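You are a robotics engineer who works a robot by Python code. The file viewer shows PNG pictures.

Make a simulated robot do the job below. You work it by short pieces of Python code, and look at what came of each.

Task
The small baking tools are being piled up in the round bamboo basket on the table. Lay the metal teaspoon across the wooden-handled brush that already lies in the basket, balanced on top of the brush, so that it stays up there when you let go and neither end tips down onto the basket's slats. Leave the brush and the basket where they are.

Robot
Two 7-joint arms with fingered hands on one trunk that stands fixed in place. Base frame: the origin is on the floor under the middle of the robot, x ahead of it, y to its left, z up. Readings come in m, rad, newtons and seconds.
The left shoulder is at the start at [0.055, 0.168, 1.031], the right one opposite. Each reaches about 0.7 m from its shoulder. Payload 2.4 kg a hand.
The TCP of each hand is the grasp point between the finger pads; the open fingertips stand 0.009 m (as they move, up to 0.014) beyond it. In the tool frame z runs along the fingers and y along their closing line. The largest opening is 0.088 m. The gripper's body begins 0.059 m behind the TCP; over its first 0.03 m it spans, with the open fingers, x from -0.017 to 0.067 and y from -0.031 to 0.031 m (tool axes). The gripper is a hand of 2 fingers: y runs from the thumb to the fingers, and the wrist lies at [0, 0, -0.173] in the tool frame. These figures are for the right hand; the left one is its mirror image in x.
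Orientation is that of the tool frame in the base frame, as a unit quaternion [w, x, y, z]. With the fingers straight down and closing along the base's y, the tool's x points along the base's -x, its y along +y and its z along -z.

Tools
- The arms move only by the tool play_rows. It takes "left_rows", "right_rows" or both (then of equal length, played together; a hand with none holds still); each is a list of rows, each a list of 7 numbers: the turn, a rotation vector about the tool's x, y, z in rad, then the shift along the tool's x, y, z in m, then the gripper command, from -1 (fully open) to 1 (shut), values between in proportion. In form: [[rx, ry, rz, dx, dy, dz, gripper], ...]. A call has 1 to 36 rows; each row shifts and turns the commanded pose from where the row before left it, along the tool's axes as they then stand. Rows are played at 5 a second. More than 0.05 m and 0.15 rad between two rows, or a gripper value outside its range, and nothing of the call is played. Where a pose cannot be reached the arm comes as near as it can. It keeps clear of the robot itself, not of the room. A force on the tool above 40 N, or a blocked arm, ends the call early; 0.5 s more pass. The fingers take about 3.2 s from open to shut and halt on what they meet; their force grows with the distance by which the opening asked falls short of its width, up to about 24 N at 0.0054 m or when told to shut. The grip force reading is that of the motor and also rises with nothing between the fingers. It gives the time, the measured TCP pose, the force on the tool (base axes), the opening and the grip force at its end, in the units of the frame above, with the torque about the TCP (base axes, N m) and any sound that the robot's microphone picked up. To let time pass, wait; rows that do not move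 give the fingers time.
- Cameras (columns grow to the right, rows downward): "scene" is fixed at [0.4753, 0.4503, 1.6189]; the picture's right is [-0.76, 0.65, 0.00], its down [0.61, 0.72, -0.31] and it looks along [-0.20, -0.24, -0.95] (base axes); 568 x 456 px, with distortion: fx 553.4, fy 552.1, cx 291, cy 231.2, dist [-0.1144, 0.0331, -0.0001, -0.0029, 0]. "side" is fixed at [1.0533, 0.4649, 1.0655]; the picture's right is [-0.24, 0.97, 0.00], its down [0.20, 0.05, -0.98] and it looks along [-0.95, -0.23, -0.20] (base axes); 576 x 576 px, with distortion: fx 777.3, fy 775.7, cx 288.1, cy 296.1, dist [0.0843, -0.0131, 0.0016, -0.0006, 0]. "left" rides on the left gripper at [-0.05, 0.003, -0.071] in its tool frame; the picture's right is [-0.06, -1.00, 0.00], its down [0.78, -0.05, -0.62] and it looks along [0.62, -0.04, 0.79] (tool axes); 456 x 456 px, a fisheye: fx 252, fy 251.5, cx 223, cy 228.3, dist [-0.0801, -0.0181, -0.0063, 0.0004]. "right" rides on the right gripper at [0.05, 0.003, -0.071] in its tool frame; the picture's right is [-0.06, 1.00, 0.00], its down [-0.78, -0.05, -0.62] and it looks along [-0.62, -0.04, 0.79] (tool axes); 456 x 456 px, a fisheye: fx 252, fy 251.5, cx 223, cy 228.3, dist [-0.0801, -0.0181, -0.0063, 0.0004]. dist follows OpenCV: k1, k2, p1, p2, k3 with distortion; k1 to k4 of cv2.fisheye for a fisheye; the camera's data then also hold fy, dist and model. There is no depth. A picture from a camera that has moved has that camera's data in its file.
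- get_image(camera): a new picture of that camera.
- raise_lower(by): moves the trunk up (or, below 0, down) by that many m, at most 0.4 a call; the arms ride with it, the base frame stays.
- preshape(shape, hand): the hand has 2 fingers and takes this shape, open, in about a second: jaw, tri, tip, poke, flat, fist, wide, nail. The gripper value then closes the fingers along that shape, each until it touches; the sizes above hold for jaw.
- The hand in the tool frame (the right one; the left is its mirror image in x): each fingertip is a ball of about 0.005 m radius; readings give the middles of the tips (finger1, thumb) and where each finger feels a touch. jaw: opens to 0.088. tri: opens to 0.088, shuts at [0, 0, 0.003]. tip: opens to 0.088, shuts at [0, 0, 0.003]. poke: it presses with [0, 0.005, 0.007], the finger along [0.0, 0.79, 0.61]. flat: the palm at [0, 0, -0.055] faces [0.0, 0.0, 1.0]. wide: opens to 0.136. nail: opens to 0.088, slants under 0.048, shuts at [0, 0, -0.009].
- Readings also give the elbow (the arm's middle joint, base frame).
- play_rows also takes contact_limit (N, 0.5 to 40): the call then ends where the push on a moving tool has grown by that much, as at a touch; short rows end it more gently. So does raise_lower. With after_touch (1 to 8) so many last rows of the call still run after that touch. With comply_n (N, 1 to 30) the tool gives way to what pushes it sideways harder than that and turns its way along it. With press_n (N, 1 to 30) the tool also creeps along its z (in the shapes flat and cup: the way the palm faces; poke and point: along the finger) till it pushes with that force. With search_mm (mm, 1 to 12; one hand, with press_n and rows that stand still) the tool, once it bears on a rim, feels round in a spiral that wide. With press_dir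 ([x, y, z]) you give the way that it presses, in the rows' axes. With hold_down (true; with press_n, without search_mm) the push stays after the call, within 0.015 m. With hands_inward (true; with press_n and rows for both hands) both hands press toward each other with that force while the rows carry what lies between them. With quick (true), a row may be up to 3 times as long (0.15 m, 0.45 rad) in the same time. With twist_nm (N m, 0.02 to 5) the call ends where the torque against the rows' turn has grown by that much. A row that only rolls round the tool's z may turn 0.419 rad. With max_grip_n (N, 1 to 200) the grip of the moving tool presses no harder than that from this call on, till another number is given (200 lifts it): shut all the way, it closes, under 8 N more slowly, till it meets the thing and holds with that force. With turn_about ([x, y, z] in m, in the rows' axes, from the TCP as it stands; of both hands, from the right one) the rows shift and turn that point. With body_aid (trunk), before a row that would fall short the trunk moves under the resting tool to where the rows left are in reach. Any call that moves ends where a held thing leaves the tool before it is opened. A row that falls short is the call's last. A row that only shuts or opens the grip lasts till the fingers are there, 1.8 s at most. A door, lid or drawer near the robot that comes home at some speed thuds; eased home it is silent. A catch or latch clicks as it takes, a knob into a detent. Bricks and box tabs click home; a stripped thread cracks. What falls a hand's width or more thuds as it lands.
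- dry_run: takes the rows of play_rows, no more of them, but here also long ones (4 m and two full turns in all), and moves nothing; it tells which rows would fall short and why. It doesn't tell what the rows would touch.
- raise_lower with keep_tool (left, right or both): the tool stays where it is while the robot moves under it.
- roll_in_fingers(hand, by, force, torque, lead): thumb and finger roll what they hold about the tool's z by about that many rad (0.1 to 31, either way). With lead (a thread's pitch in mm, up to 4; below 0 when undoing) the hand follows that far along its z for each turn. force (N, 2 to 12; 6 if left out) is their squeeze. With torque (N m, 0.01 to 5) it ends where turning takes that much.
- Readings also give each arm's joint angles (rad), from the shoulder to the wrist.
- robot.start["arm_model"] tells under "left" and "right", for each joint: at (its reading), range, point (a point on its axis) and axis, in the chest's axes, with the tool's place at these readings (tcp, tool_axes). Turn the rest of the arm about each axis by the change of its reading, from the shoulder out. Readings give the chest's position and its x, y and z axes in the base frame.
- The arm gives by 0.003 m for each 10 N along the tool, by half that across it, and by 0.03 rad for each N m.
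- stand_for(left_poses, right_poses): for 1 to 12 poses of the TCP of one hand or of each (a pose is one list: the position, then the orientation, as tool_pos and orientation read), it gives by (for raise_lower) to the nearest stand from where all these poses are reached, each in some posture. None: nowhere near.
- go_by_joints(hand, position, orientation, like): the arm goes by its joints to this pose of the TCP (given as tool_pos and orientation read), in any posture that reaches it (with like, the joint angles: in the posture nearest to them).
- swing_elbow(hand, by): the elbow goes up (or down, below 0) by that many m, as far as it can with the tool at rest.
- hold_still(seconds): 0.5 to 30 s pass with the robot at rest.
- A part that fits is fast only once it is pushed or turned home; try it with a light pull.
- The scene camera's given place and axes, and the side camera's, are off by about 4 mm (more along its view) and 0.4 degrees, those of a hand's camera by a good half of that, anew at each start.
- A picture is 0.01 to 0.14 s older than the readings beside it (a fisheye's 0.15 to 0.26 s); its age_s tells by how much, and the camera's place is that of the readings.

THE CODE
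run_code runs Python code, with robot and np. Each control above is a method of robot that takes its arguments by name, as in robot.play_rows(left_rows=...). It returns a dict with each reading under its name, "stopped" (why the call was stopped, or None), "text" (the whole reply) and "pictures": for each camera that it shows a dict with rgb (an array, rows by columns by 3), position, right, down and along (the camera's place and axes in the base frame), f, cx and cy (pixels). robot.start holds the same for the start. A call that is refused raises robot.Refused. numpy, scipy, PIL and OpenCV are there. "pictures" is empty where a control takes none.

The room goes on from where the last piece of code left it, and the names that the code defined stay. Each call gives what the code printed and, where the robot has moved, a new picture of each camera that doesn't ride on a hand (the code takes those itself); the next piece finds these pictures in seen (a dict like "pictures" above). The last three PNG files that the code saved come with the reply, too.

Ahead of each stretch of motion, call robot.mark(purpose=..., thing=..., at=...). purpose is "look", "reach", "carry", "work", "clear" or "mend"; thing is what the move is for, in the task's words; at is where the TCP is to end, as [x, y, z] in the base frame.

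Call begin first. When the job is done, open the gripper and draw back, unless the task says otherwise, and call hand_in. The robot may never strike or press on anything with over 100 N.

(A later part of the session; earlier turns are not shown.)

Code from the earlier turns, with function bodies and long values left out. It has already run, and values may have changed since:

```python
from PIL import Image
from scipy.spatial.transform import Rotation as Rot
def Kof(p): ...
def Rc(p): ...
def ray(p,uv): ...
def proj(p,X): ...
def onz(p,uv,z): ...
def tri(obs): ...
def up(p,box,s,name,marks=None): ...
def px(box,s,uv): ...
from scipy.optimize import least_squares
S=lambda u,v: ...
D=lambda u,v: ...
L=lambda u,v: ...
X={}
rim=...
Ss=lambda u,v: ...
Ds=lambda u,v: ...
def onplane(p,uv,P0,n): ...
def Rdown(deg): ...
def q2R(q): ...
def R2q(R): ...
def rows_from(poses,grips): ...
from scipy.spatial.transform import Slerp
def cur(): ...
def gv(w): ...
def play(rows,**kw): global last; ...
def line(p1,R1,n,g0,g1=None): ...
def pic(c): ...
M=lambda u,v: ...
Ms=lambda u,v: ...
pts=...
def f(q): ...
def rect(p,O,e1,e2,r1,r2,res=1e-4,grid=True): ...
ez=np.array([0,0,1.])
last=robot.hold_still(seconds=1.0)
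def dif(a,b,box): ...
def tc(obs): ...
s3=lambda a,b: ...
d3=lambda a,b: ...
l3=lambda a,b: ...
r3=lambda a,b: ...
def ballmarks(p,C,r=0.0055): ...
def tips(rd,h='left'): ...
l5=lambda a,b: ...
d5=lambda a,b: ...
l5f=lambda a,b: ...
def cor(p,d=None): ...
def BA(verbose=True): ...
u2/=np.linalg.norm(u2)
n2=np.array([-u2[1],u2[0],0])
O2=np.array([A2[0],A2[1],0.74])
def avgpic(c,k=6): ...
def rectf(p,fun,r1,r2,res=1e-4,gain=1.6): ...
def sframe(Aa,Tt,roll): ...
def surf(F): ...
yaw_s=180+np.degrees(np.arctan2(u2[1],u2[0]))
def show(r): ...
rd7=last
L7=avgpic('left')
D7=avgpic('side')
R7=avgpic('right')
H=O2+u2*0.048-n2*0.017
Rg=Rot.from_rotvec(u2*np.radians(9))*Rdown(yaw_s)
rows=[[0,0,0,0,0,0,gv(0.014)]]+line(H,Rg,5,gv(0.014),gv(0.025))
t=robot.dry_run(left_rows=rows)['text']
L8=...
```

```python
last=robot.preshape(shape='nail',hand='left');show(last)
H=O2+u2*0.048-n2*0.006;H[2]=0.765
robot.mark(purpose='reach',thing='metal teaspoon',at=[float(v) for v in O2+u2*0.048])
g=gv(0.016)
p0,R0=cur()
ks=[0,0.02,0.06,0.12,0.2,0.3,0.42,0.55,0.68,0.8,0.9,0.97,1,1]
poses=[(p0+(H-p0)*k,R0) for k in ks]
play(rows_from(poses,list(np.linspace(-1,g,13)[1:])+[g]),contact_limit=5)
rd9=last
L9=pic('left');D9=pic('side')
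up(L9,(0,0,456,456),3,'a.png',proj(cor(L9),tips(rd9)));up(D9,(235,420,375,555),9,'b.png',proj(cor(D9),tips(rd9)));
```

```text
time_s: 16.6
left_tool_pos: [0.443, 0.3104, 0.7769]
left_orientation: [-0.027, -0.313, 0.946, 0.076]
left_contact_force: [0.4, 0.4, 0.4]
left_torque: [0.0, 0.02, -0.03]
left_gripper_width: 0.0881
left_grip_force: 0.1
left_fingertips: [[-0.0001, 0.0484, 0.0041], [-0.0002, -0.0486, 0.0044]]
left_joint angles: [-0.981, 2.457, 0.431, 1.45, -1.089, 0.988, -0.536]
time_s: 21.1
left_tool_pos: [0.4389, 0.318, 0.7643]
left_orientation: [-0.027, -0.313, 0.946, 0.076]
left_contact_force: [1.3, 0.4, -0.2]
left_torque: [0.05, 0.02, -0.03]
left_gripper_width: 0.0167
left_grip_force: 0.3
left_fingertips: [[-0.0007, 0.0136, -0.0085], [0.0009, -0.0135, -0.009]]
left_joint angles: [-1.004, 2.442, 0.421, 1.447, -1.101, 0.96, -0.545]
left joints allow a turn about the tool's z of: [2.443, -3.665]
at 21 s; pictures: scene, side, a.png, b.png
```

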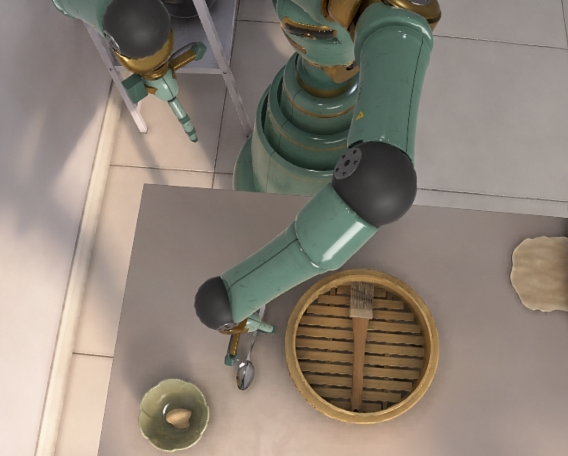

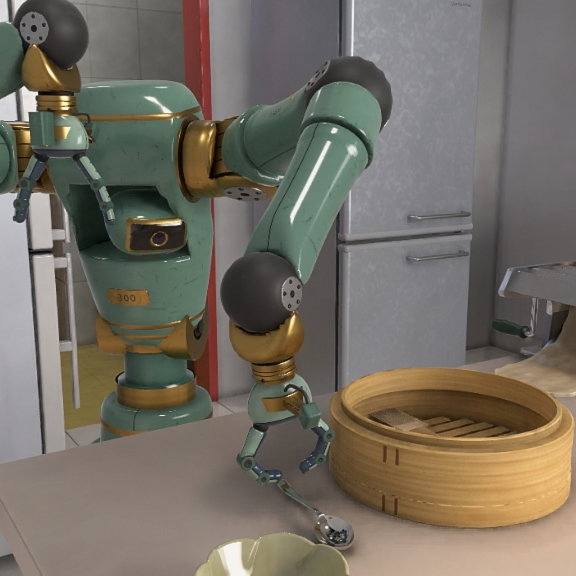

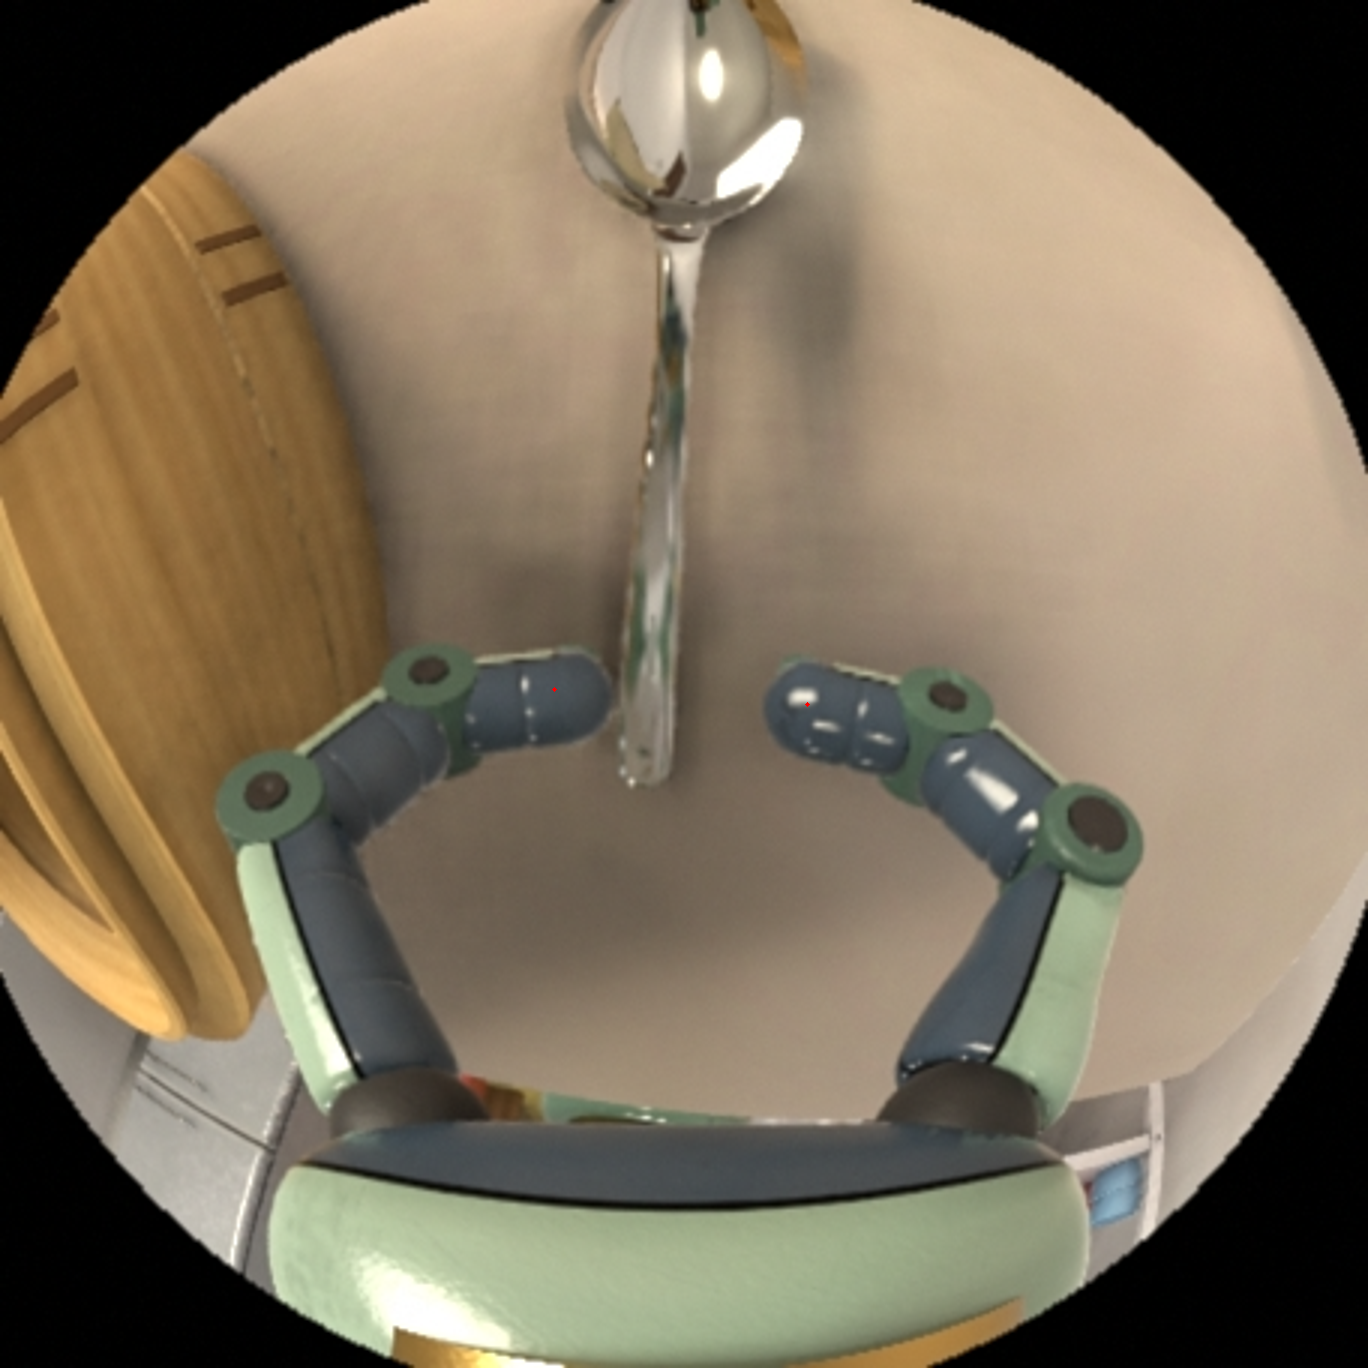

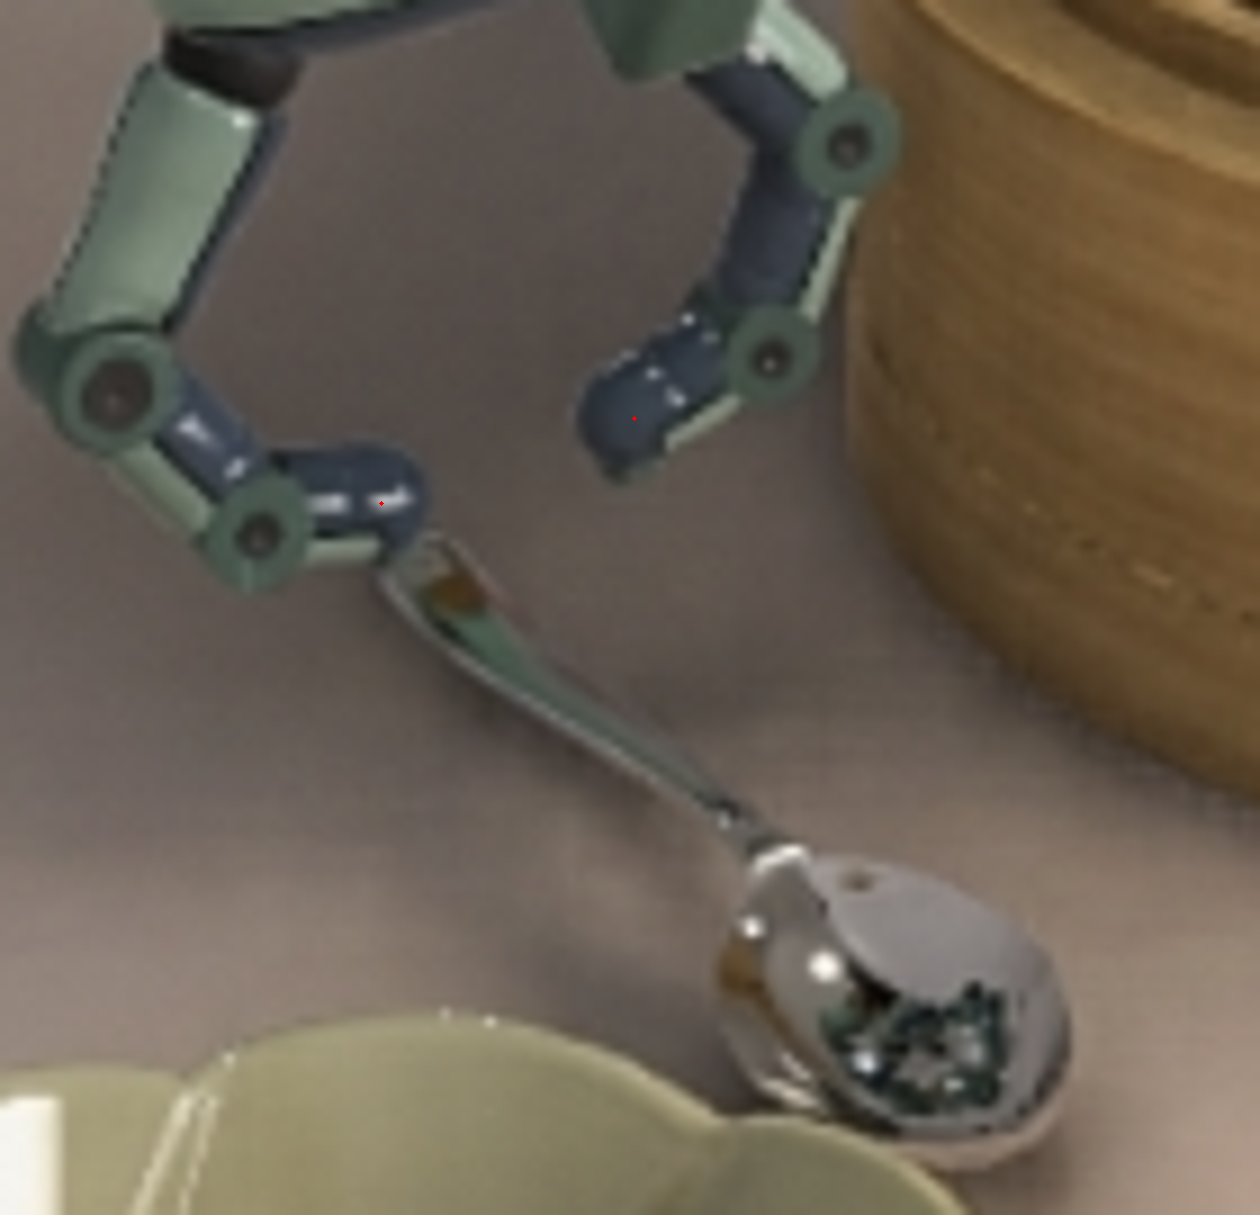

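```python
l8=lambda a,b:(L8,px((0,0),3,(a,b)));l9=lambda a,b:(L9,px((0,0),3,(a,b)));d9=lambda a,b:(D9,px((235,420),9,(a,b)))
for k,a,b in (('m7',(210,238),(198,247)),('m8',(263,226),(258,231)),('m5',(234,284),(225,298)),('m6',(286,268),(285,279)),('m2',(101,346),(75,376)),('m4',(84,296),(57,316))):
    pts[k]+= [l8(*a),l9(*b)]
pts['A3']=[l8(612,737),l9(643,787),d9(412,536)]
pts['N3']=[l8(629,216),l9(684,215),d9(778,858)]
BA()
def f(q): return [np.linalg.norm(onz(cor(p),uv,q[2])[:2]-q[:2])-q[3] for p,uv in rim]
r=least_squares(f,[0.35,0.4,0.81,0.1],loss='soft_l1',f_scale=.001);print(r.x);BC=r.x
print('outer R',[np.linalg.norm(X[k][:2]-BC[:2]) for k in ('m1','m3','m6','m8')])
bc=np.array([BC[0],BC[1],0.74]);print('basket centre in spoon frame',(bc-O2)@u2,(bc-O2)@n2)
p,R=cur();B2=np.stack([u2,n2,ez])
for nm,a,b in (('f mid',(267,790),(849,146)),('f dist',(429,670),(772,357)),('t dist',(947,695),(259,534)),('t mid',(1097,822),(116,393)),('f tip',(567,697),(631,418)),('t tip',(810,708),(375,498))):
    q,e=tc([l9(*a),d9(*b)]);print(nm,'tool',R.inv().apply(q-p),'spoon',B2@(q-O2),e)
print(B2@(X['A3']-O2),B2@(X['N3']-O2),B2@(X['A2']-O2),B2@(X['N2']-O2))
F3=sframe(X['A3'],X['T2']+(X['N3']-X['N2']),20)
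Image.fromarray(np.vstack([rectf(p_,surf(F3),(-.01,.15),(-.02,.02)) for p_ in (L9,L8,D9)])).save('a.png')
print(B2@(surf(F3)(np.array([.048]),np.array([0.]))[0]-O2))
```

```text
scene [-0.0003  0.0027 -0.001   0.0002  0.0001  0.0048]
side [-0.0079  0.0026  0.0031 -0.0035  0.0008 -0.0067]
left [ 0.0004  0.0001  0.0004 -0.0004  0.0003  0.0007]
right [-0.0012 -0.0003  0.0008 -0.0006  0.0012  0.0002]
dd [-0.0018  0.0011  0.0011  0.0001  0.0003 -0.    ]
dd [ 0.003  -0.0008 -0.0001 -0.0004 -0.0005  0.0002]
dd [-0.0025  0.0034 -0.0013  0.0015  0.0013  0.0004]
dd [ 0.0018 -0.0015 -0.0015 -0.0013 -0.0012 -0.0003]
dd [-0.0008 -0.0011  0.0013  0.0001  0.0004 -0.0001]
dd [ 0.0004 -0.0001  0.0004  0.     -0.0001 -0.0001]
fer_R [0.2881 0.4257 0.7682] [(-0.5, -0.2), (-0.2, -0.2), (0.9, 0.4), (0.3, 0.2), (0.1, 0.5)]
fer_L [0.313  0.4017 0.7691] [(0.0, -0.2), (0.2, 0.1), (-0.2, -0.3)]
bri_R [0.2475 0.3866 0.7684] [(0.0, 0.0), (-0.0, -0.0)]
bri_L [0.2736 0.3622 0.7682] [(0.2, 0.2), (-0.2, -0.0)]
hole [0.3995 0.5115 0.77  ] [(0.0, -0.0), (-0.3, -0.4), (0.3, 0.3)]
slat2R [0.2376 0.447  0.7568] [(0.2, -0.1), (0.1, -0.4), (-0.1, -0.2), (-0.2, 0.0)]
slat3R [0.2389 0.4713 0.7569] [(0.4, -0.0), (0.1, -0.0), (-0.0, -0.1), (0.1, -0.3)]
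slat4R [0.2442 0.4913 0.7569] [(0.3, -0.0), (-0.2, -0.1), (-0.0, -0.0), (0.6, -0.1)]
slat11R [0.3628 0.53   0.7569] [(0.2, -0.1), (-0.1, 0.1), (0.3, -0.2)]
slat10R [0.3386 0.5462 0.7568] [(-0.7, -0.0), (-0.4, 0.5)]
slat11L [0.4171 0.4764 0.7568] [(-0.3, -0.0), (-0.2, -0.0), (-0.1, 0.1)]
slat2L [0.3341 0.3519 0.7568] [(-0.1, 0.4), (0.2, 0.3)]
slat1L [0.3012 0.36   0.7568] [(-0.2, -0.0), (0.2, 0.2), (-0.2, -0.1)]
hend [0.4303 0.2067 0.7422] [(0.0, 0.5), (0.0, -0.1), (-0.2, -0.3), (0.8, 0.6), (-0.1, 0.1)]
neck [0.4991 0.2729 0.7523] [(0.0, 0.5), (-0.3, -0.1), (-0.3, 0.2)]
btip [0.5311 0.3031 0.7467] [(-0.1, -0.1), (-0.1, -0.1)]
corner [0.422  0.0037 0.7465] [(0.5, -0.4), (0.9, -1.8), (-0.1, -0.2)]
m1 [0.4337 0.3971 0.8022] [(-0.1, 0.0), (-0.1, 0.1)]
m2 [0.4338 0.3971 0.7871] [(-0.2, 0.2), (-0.0, -0.2), (-0.0, 0.0), (0.4, 0.1), (0.0, -0.3)]
m3 [0.4384 0.4079 0.8023] [(0.0, -0.0), (0.0, -0.1)]
m4 [0.438  0.4081 0.7869] [(0.0, 0.5), (0.0, -0.0), (-0.3, 0.2), (0.2, -0.4), (-0.1, -0.2)]
m5 [0.4342 0.3969 0.7573] [(0.5, -0.7), (-0.1, 0.0), (-0.3, 0.4), (-0.2, 0.1)]
m6 [0.4337 0.397  0.7417] [(-0.1, 0.2), (0.1, -0.0), (0.3, 0.2), (-0.1, -0.4)]
m7 [0.4386 0.408  0.7572] [(0.4, -0.5), (-0.1, 0.0), (-0.3, 0.6), (-0.2, -0.1)]
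m8 [0.4381 0.408  0.7417] [(0.1, 0.3), (0.0, 0.2), (-0.1, 0.0), (-0.1, -0.3)]
A2 [0.3958 0.2944 0.7427] [(0.8, 0.2), (-0.3, 0.4), (-0.3, -0.0), (-0.0, 0.1), (0.3, 0.2)]
N2 [0.4738 0.3505 0.7525] [(0.5, 0.2), (0.8, 0.3), (0.2, -0.7), (-0.4, 0.5), (0.1, 1.0)]
T2 [0.5087 0.3778 0.7498] [(0.1, -0.1), (-1.5, 0.3), (1.3, 0.2), (-0.4, -0.3)]
A3 [0.3977 0.2958 0.7435] [(-0.4, -0.3), (0.2, 0.1), (-0.4, -0.0)]
N3 [0.4747 0.3504 0.7531] [(-0.0, -2.5), (0.1, 1.6), (0.2, 0.0)]
slat z 0.7568410189662901 [(0.1, -1.3), (-0.1, 0.4), (1.0, -0.4), (0.4, 0.2), (-0.1, 0.7), (-0.2, 1.1), (1.1, 0.6), (1.0, 1.6), (-1.4, -1.9), (-0.9, -0.7), (-0.2, -0.3), (-0.7, -0.9)]
[0.3321 0.4463 0.8134 0.0994]
outer R [np.float64(0.11287794828773401), np.float64(0.1129867020777216), np.float64(0.11291691272088845), np.float64(0.11273222318671668)]
basket centre in spoon frame 0.039322365401870986 0.15963166051097047
f mid tool [-0.0049  0.0378 -0.0315] spoon [0.0537 0.0252 0.0615] [array([-0.9,  0.5]), array([-0.2,  0.3])]
f dist tool [-0.0047  0.0264 -0.0126] spoon [0.0535 0.0171 0.041 ] [array([-0.7, -0.2]), array([-0.3,  0.1])]
t dist tool [-0.0043 -0.0278 -0.0126] spoon [ 0.0532 -0.0365  0.0323] [array([0.2, 0.5]), array([0.1, 0.1])]
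t mid tool [-0.0045 -0.0393 -0.0316] spoon [ 0.0534 -0.0509  0.0492] [array([0.2, 0.7]), array([0.1, 0.2])]
f tip tool [ 0.0013  0.0129 -0.0083] spoon [0.0475 0.0044 0.0346] [array([-1.1, -0.8]), array([-0.5, -0.1])]
t tip tool [ 0.0011 -0.014  -0.0091] spoon [ 0.0477 -0.0223  0.031 ] [array([0.3, 0.4]), array([0.1, 0.1])]
[ 0.0024 -0.0003  0.0035] [ 0.0968 -0.0023  0.0131] [ 0.0001 -0.0004  0.0027] [ 0.0961 -0.0017  0.0125]
[ 0.0503 -0.0009  0.0068]
at 21 s; pictures: a.png
```

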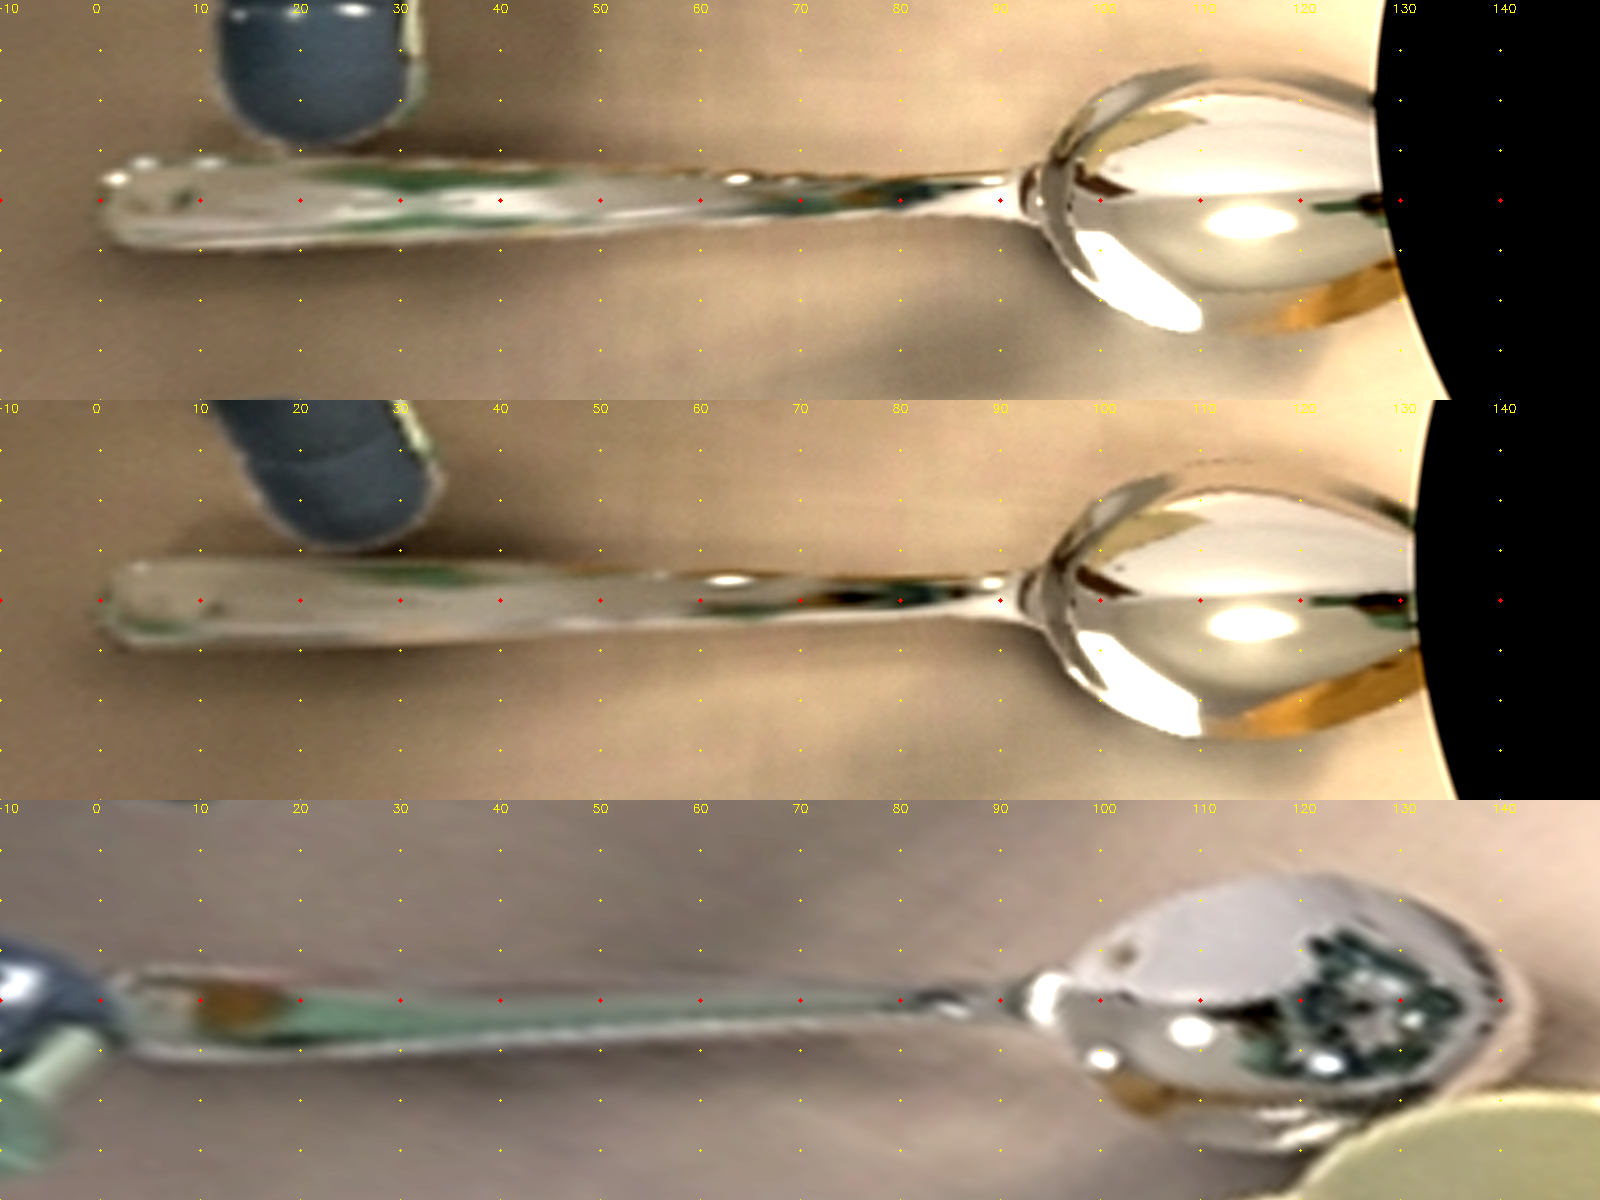

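```python
tm=np.array([0,0,-0.009])
def rel(dm,Rn,n_,g0,g1=None,about=tm):
    p0,R0=cur();m0=p0+R0.apply(about)
    t=np.linspace(0,1,n_+1);s=0.5*t+0.5*(3*t**2-2*t**3);sl=Slerp([0,1],Rot.concatenate([R0,Rn]))
    poses=[(m0+np.array(dm)*k-sl(min(k,1.)).apply(about),sl(min(k,1.))) for k in s]
    return rows_from(poses,np.linspace(g0,g0 if g1 is None else g1,n_+1)[1:])
Rg=Rot.from_rotvec(-n2*np.radians(10))*Rot.from_rotvec(u2*np.radians(10))*Rdown(yaw_s);print(B2@Rg.as_matrix())
rows=rel(B2.T@np.array([0.0015,0.0081,-0.0226]),Rg,7,g)+[[0,0,0,0,0,0,g]]*2
t=robot.dry_run(left_rows=rows)['text'];print(t)
if 'every row is in reach' in t:
    play(rows,contact_limit=4)
    rd10=last
    L10=pic('left');D10=pic('side')
    up(L10,(60,0,396,340),4,'a.png',proj(cor(L10),tips(rd10)));up(D10,(245,455,360,555),12,'b.png',proj(cor(D10),tips(rd10)));
    print((tips(rd10)-O2)@B2.T)
```

```text
[[-0.9848 -0.0302  0.171 ]
 [ 0.      0.9848  0.1736]
 [-0.1736  0.171  -0.9698]]
every row is in reach
left fingertips at the last pose, as now bent (base frame): [[0.428, 0.334, 0.752], [0.444, 0.313, 0.748]]
time_s: 23.1
left_tool_pos: [0.436, 0.3254, 0.7422]
left_orientation: [0.055, -0.318, 0.94, 0.108]
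left_contact_force: [-0.3, 0.2, 0.2]
left_mean force: [-0.24, 0.24, 0.3]
left_torque: [-0.01, 0.0, 0.0]
left_gripper_width: 0.0167
left_grip_force: 0.0
left_fingertips: [[-0.0007, 0.0136, -0.0085], [0.0001, -0.013, -0.0092]]
left_joint angles: [-1.004, 2.454, 0.349, 1.576, -1.389, 0.789, -0.243]
left joints allow a turn about the tool's z of: [2.793, -3.316]
[[ 0.049   0.0126  0.0127]
 [ 0.0497 -0.0137  0.0089]]
at 23 s; pictures: scene, side, a.png, b.png
```

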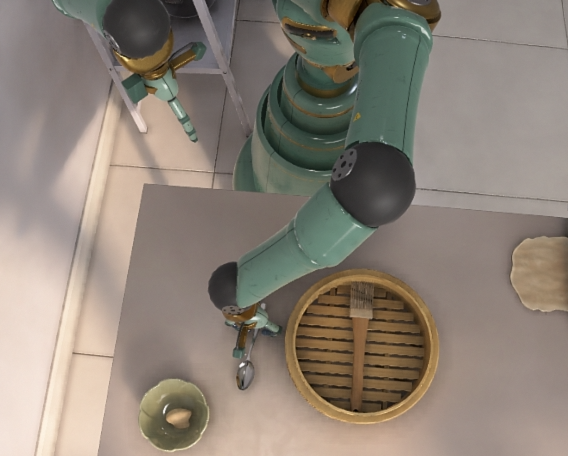

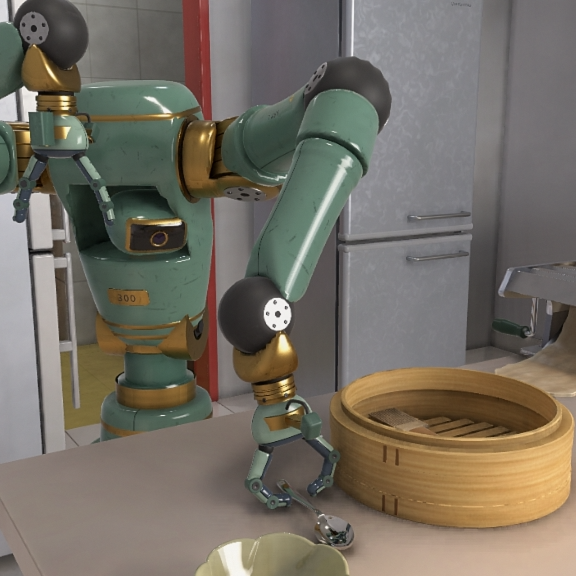

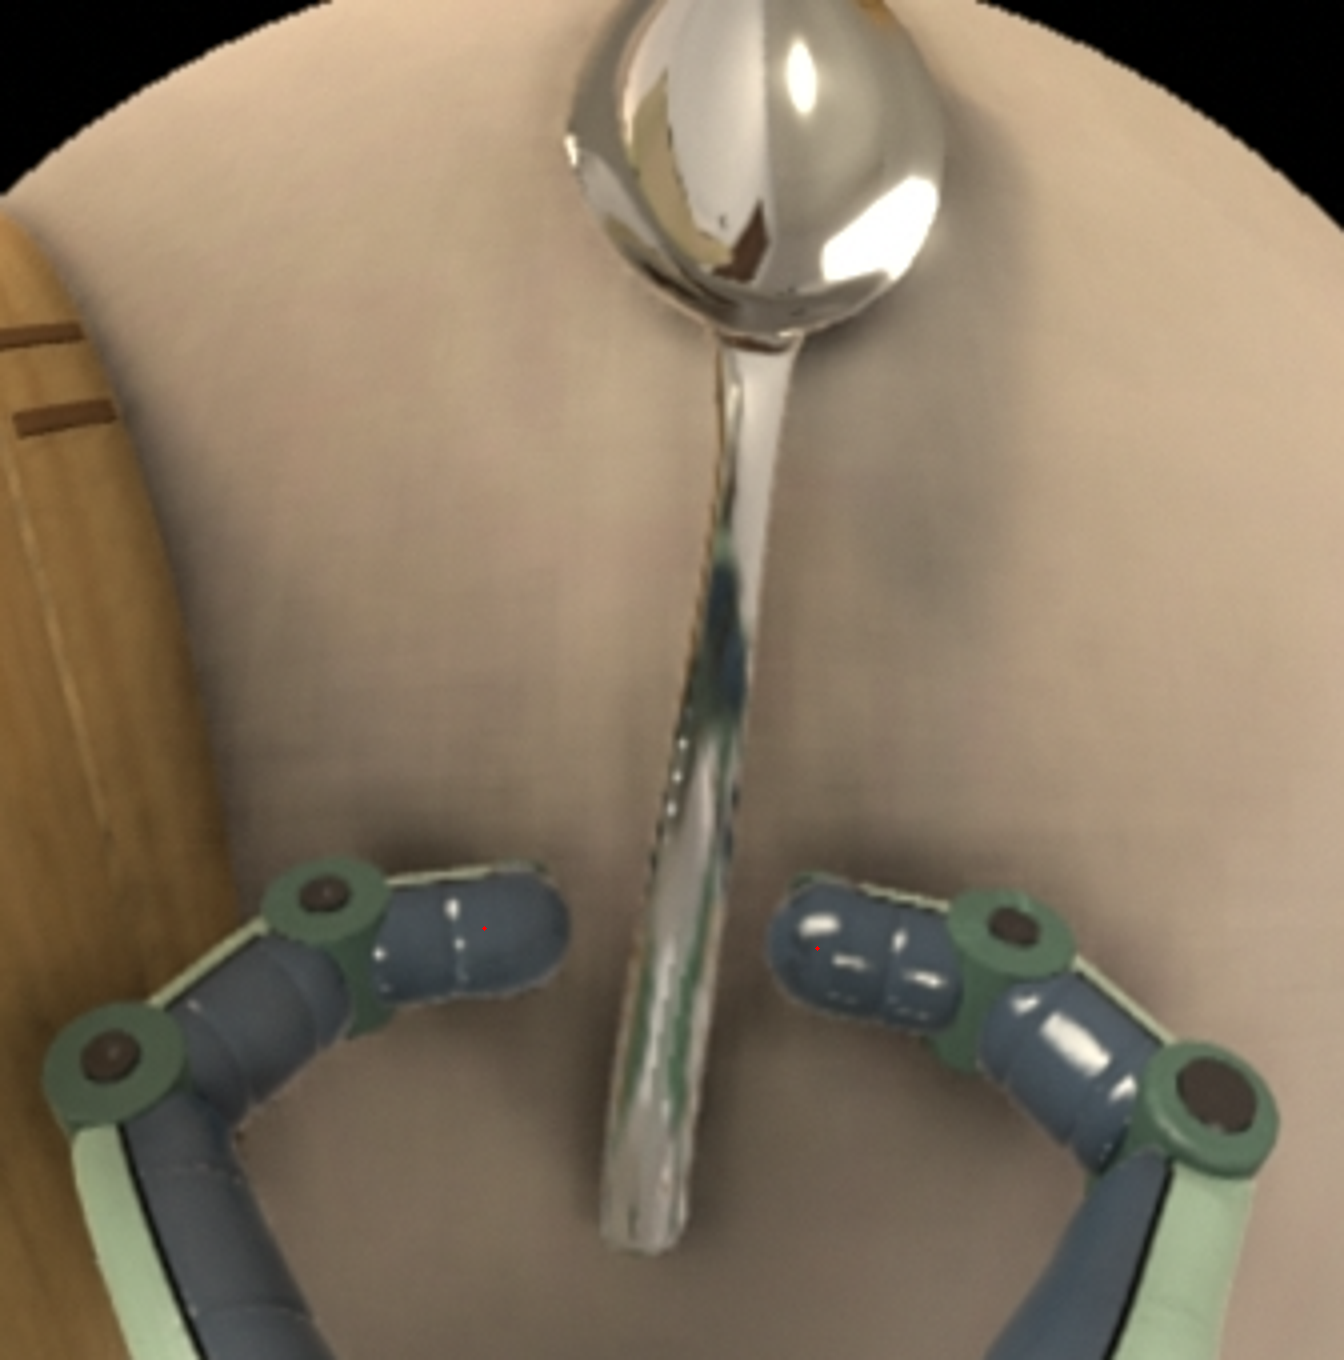

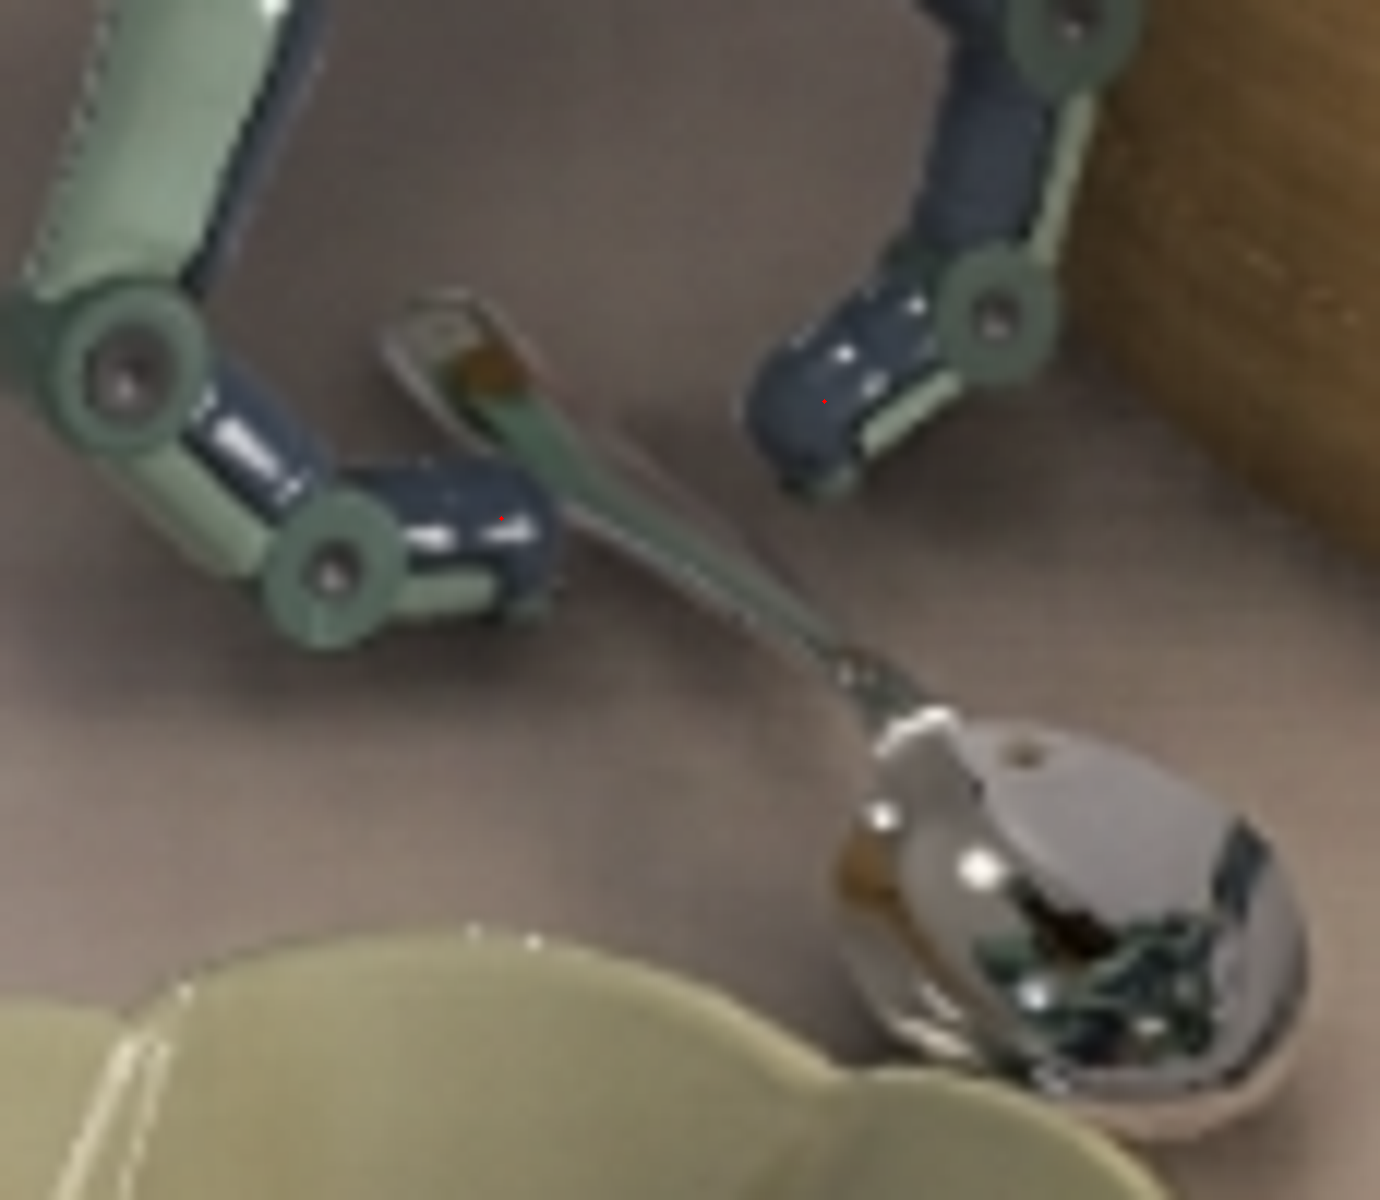

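```python
play([[0,0,0,0,-0.0008,0.0007,g],[0,0,0,0,0,0,g],[0,0,0,0,0,0,1],[0,0,0,0,0,0,1],[0,0,0,0,0,0,1]],max_grip_n=5)
rd11=last
L11=pic('left');D11=pic('side')
up(L11,(60,0,396,340),4,'a.png');up(D11,(245,455,360,555),12,'b.png',proj(cor(D11),tips(rd11)));
print((tips(rd11)-O2)@B2.T)
```

```text
time_s: 24.9
left_tool_pos: [0.4348, 0.3265, 0.7413]
left_orientation: [0.055, -0.318, 0.94, 0.107]
left_contact_force: [0.6, 0.0, 0.9]
left_mean force: [-0.09, 0.16, 0.39]
left_torque: [0.01, 0.0, 0.04]
left_gripper_width: 0.0036
left_grip_force: 4.9
left_fingertips: [[-0.0001, 0.0056, -0.0094], [-0.0004, -0.0082, -0.0098]]
left_touch: [[0.0, 0.0034, -0.0053], [0.0014, -0.0039, -0.0064]]
left_joint angles: [-1.007, 2.452, 0.349, 1.573, -1.388, 0.789, -0.248]
left joints allow a turn about the tool's z of: [2.618, -3.316]
[[ 0.0488  0.0062  0.0114]
 [ 0.0491 -0.0075  0.0095]]
at 25 s; pictures: scene, side, a.png, b.png
```

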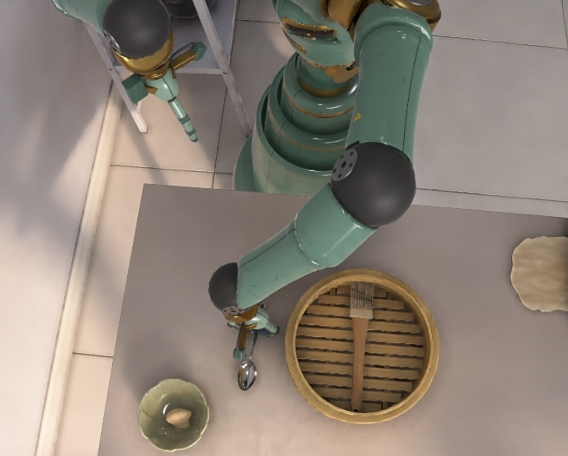

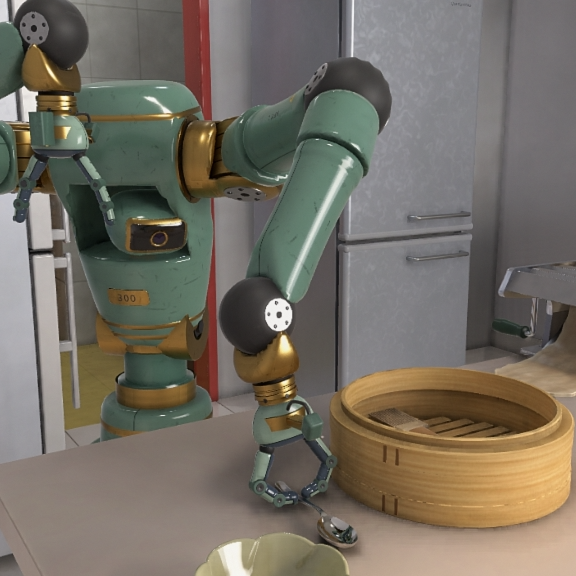

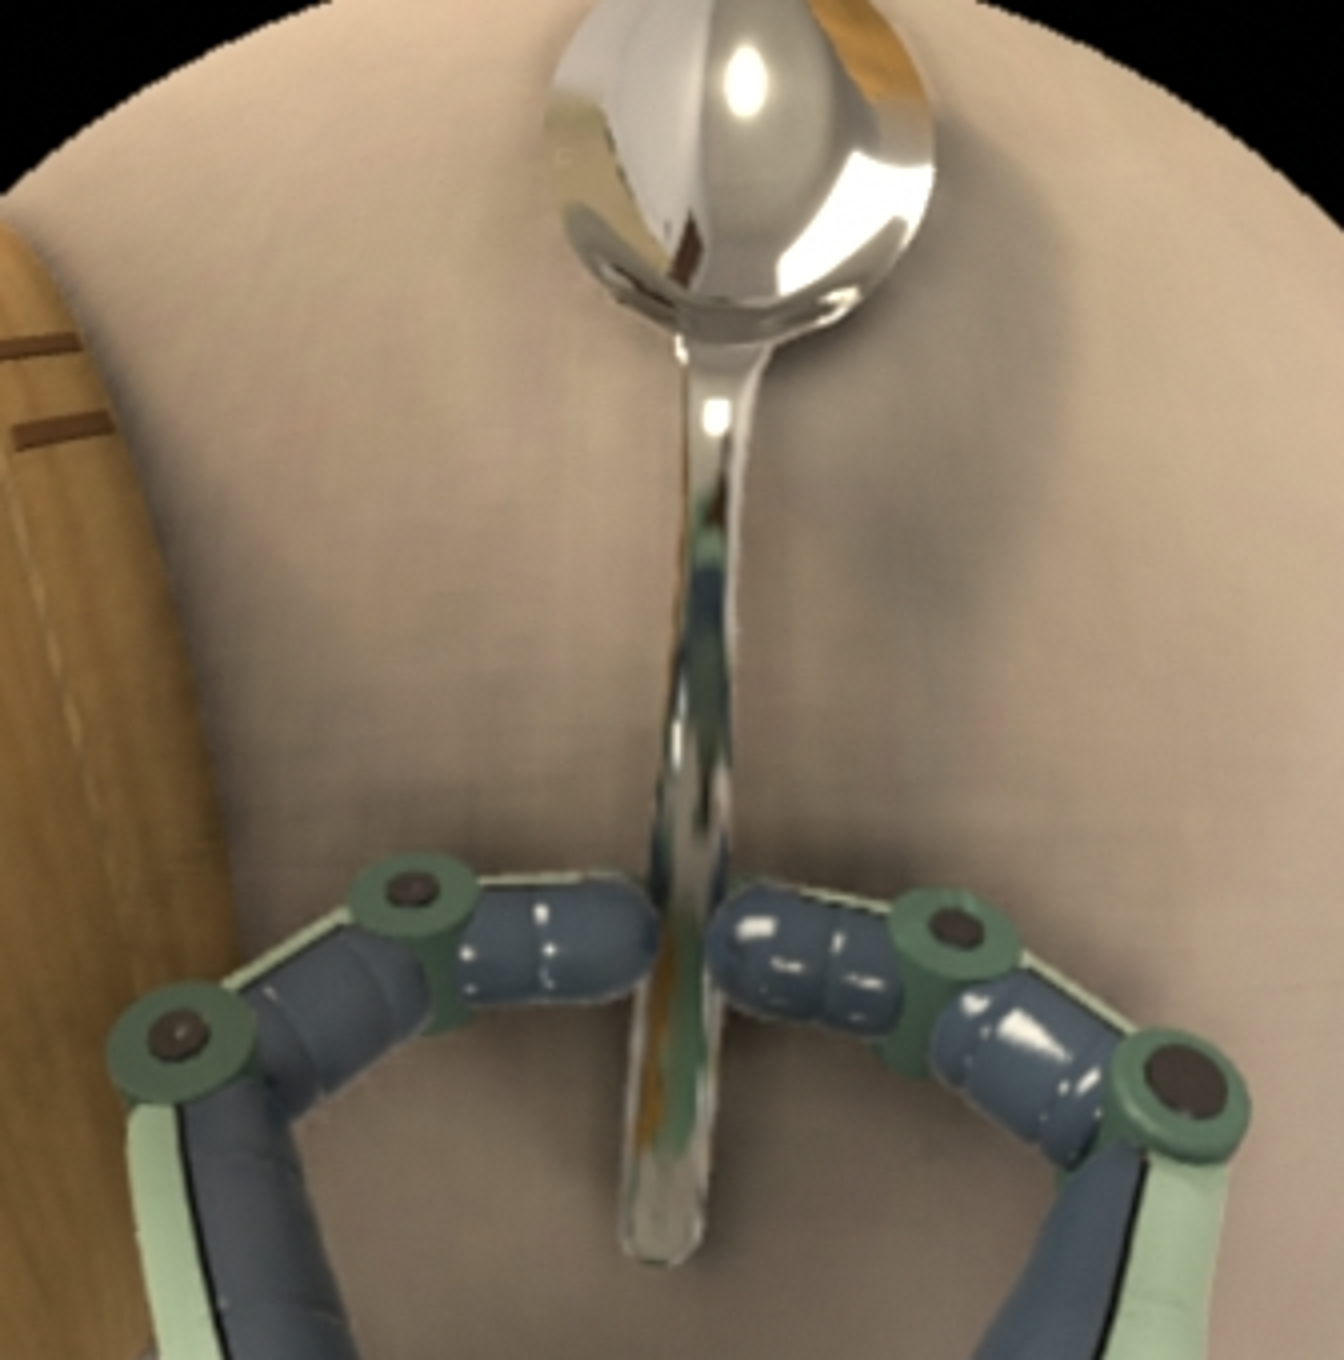

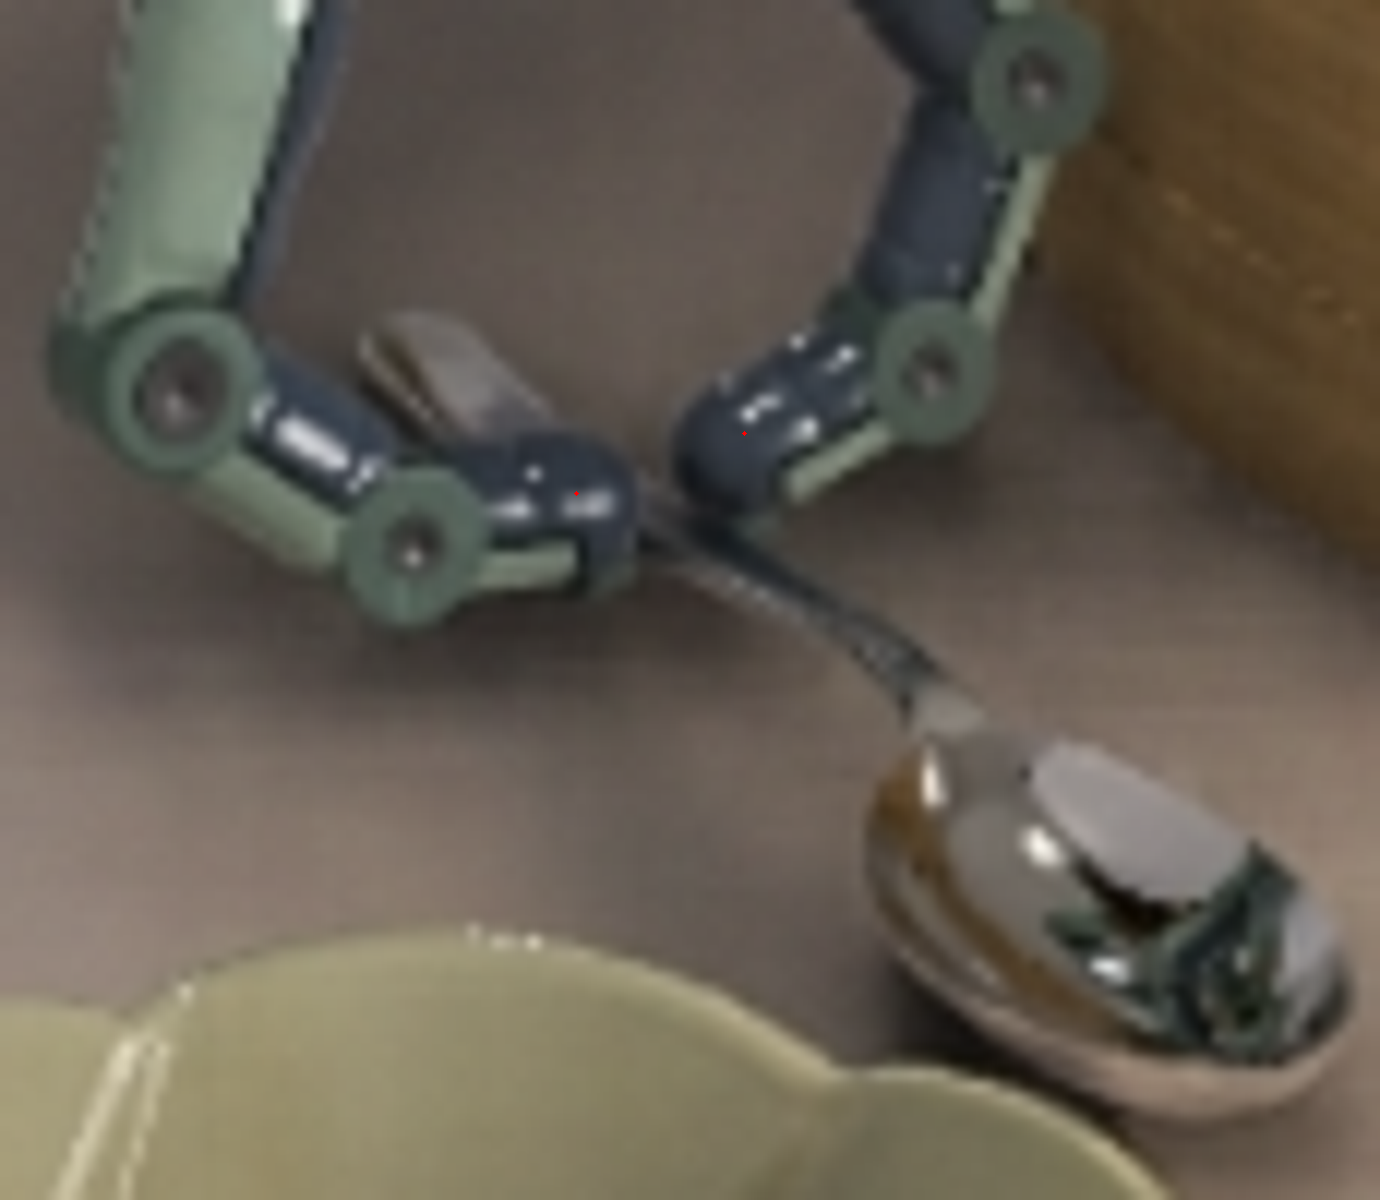

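```python
robot.mark(purpose='carry',thing='metal teaspoon',at=[0.28,0.437,0.763])
p0,R0=cur()
poses=[(p0+ez*k,R0) for k in (0,0.003,0.008,0.015,0.02,0.02)]
play(rows_from(poses,[1]*5))
rd12=last
L12=pic('left');D12=pic('side')
up(L12,(60,0,396,340),4,'a.png');up(D12,(245,440,365,555),11,'b.png',proj(cor(D12),tips(rd12)));
```

```text
time_s: 26.3
left_tool_pos: [0.4354, 0.3263, 0.7609]
left_orientation: [0.054, -0.318, 0.94, 0.107]
left_contact_force: [1.3, 0.8, -0.6]
left_torque: [-0.01, 0.03, -0.03]
left_gripper_width: 0.0031
left_grip_force: 5.4
left_fingertips: [[0.0003, 0.0059, -0.0079], [-0.0001, -0.008, -0.0092]]
left_touch: [[-0.0007, 0.0031, -0.0036], [-0.0005, -0.0044, -0.0062]]
left_joint angles: [-0.96, 2.409, 0.389, 1.604, -1.41, 0.864, -0.255]
left joints allow a turn about the tool's z of: [2.618, -3.316]
at 26 s; pictures: scene, side, a.png, b.png
```

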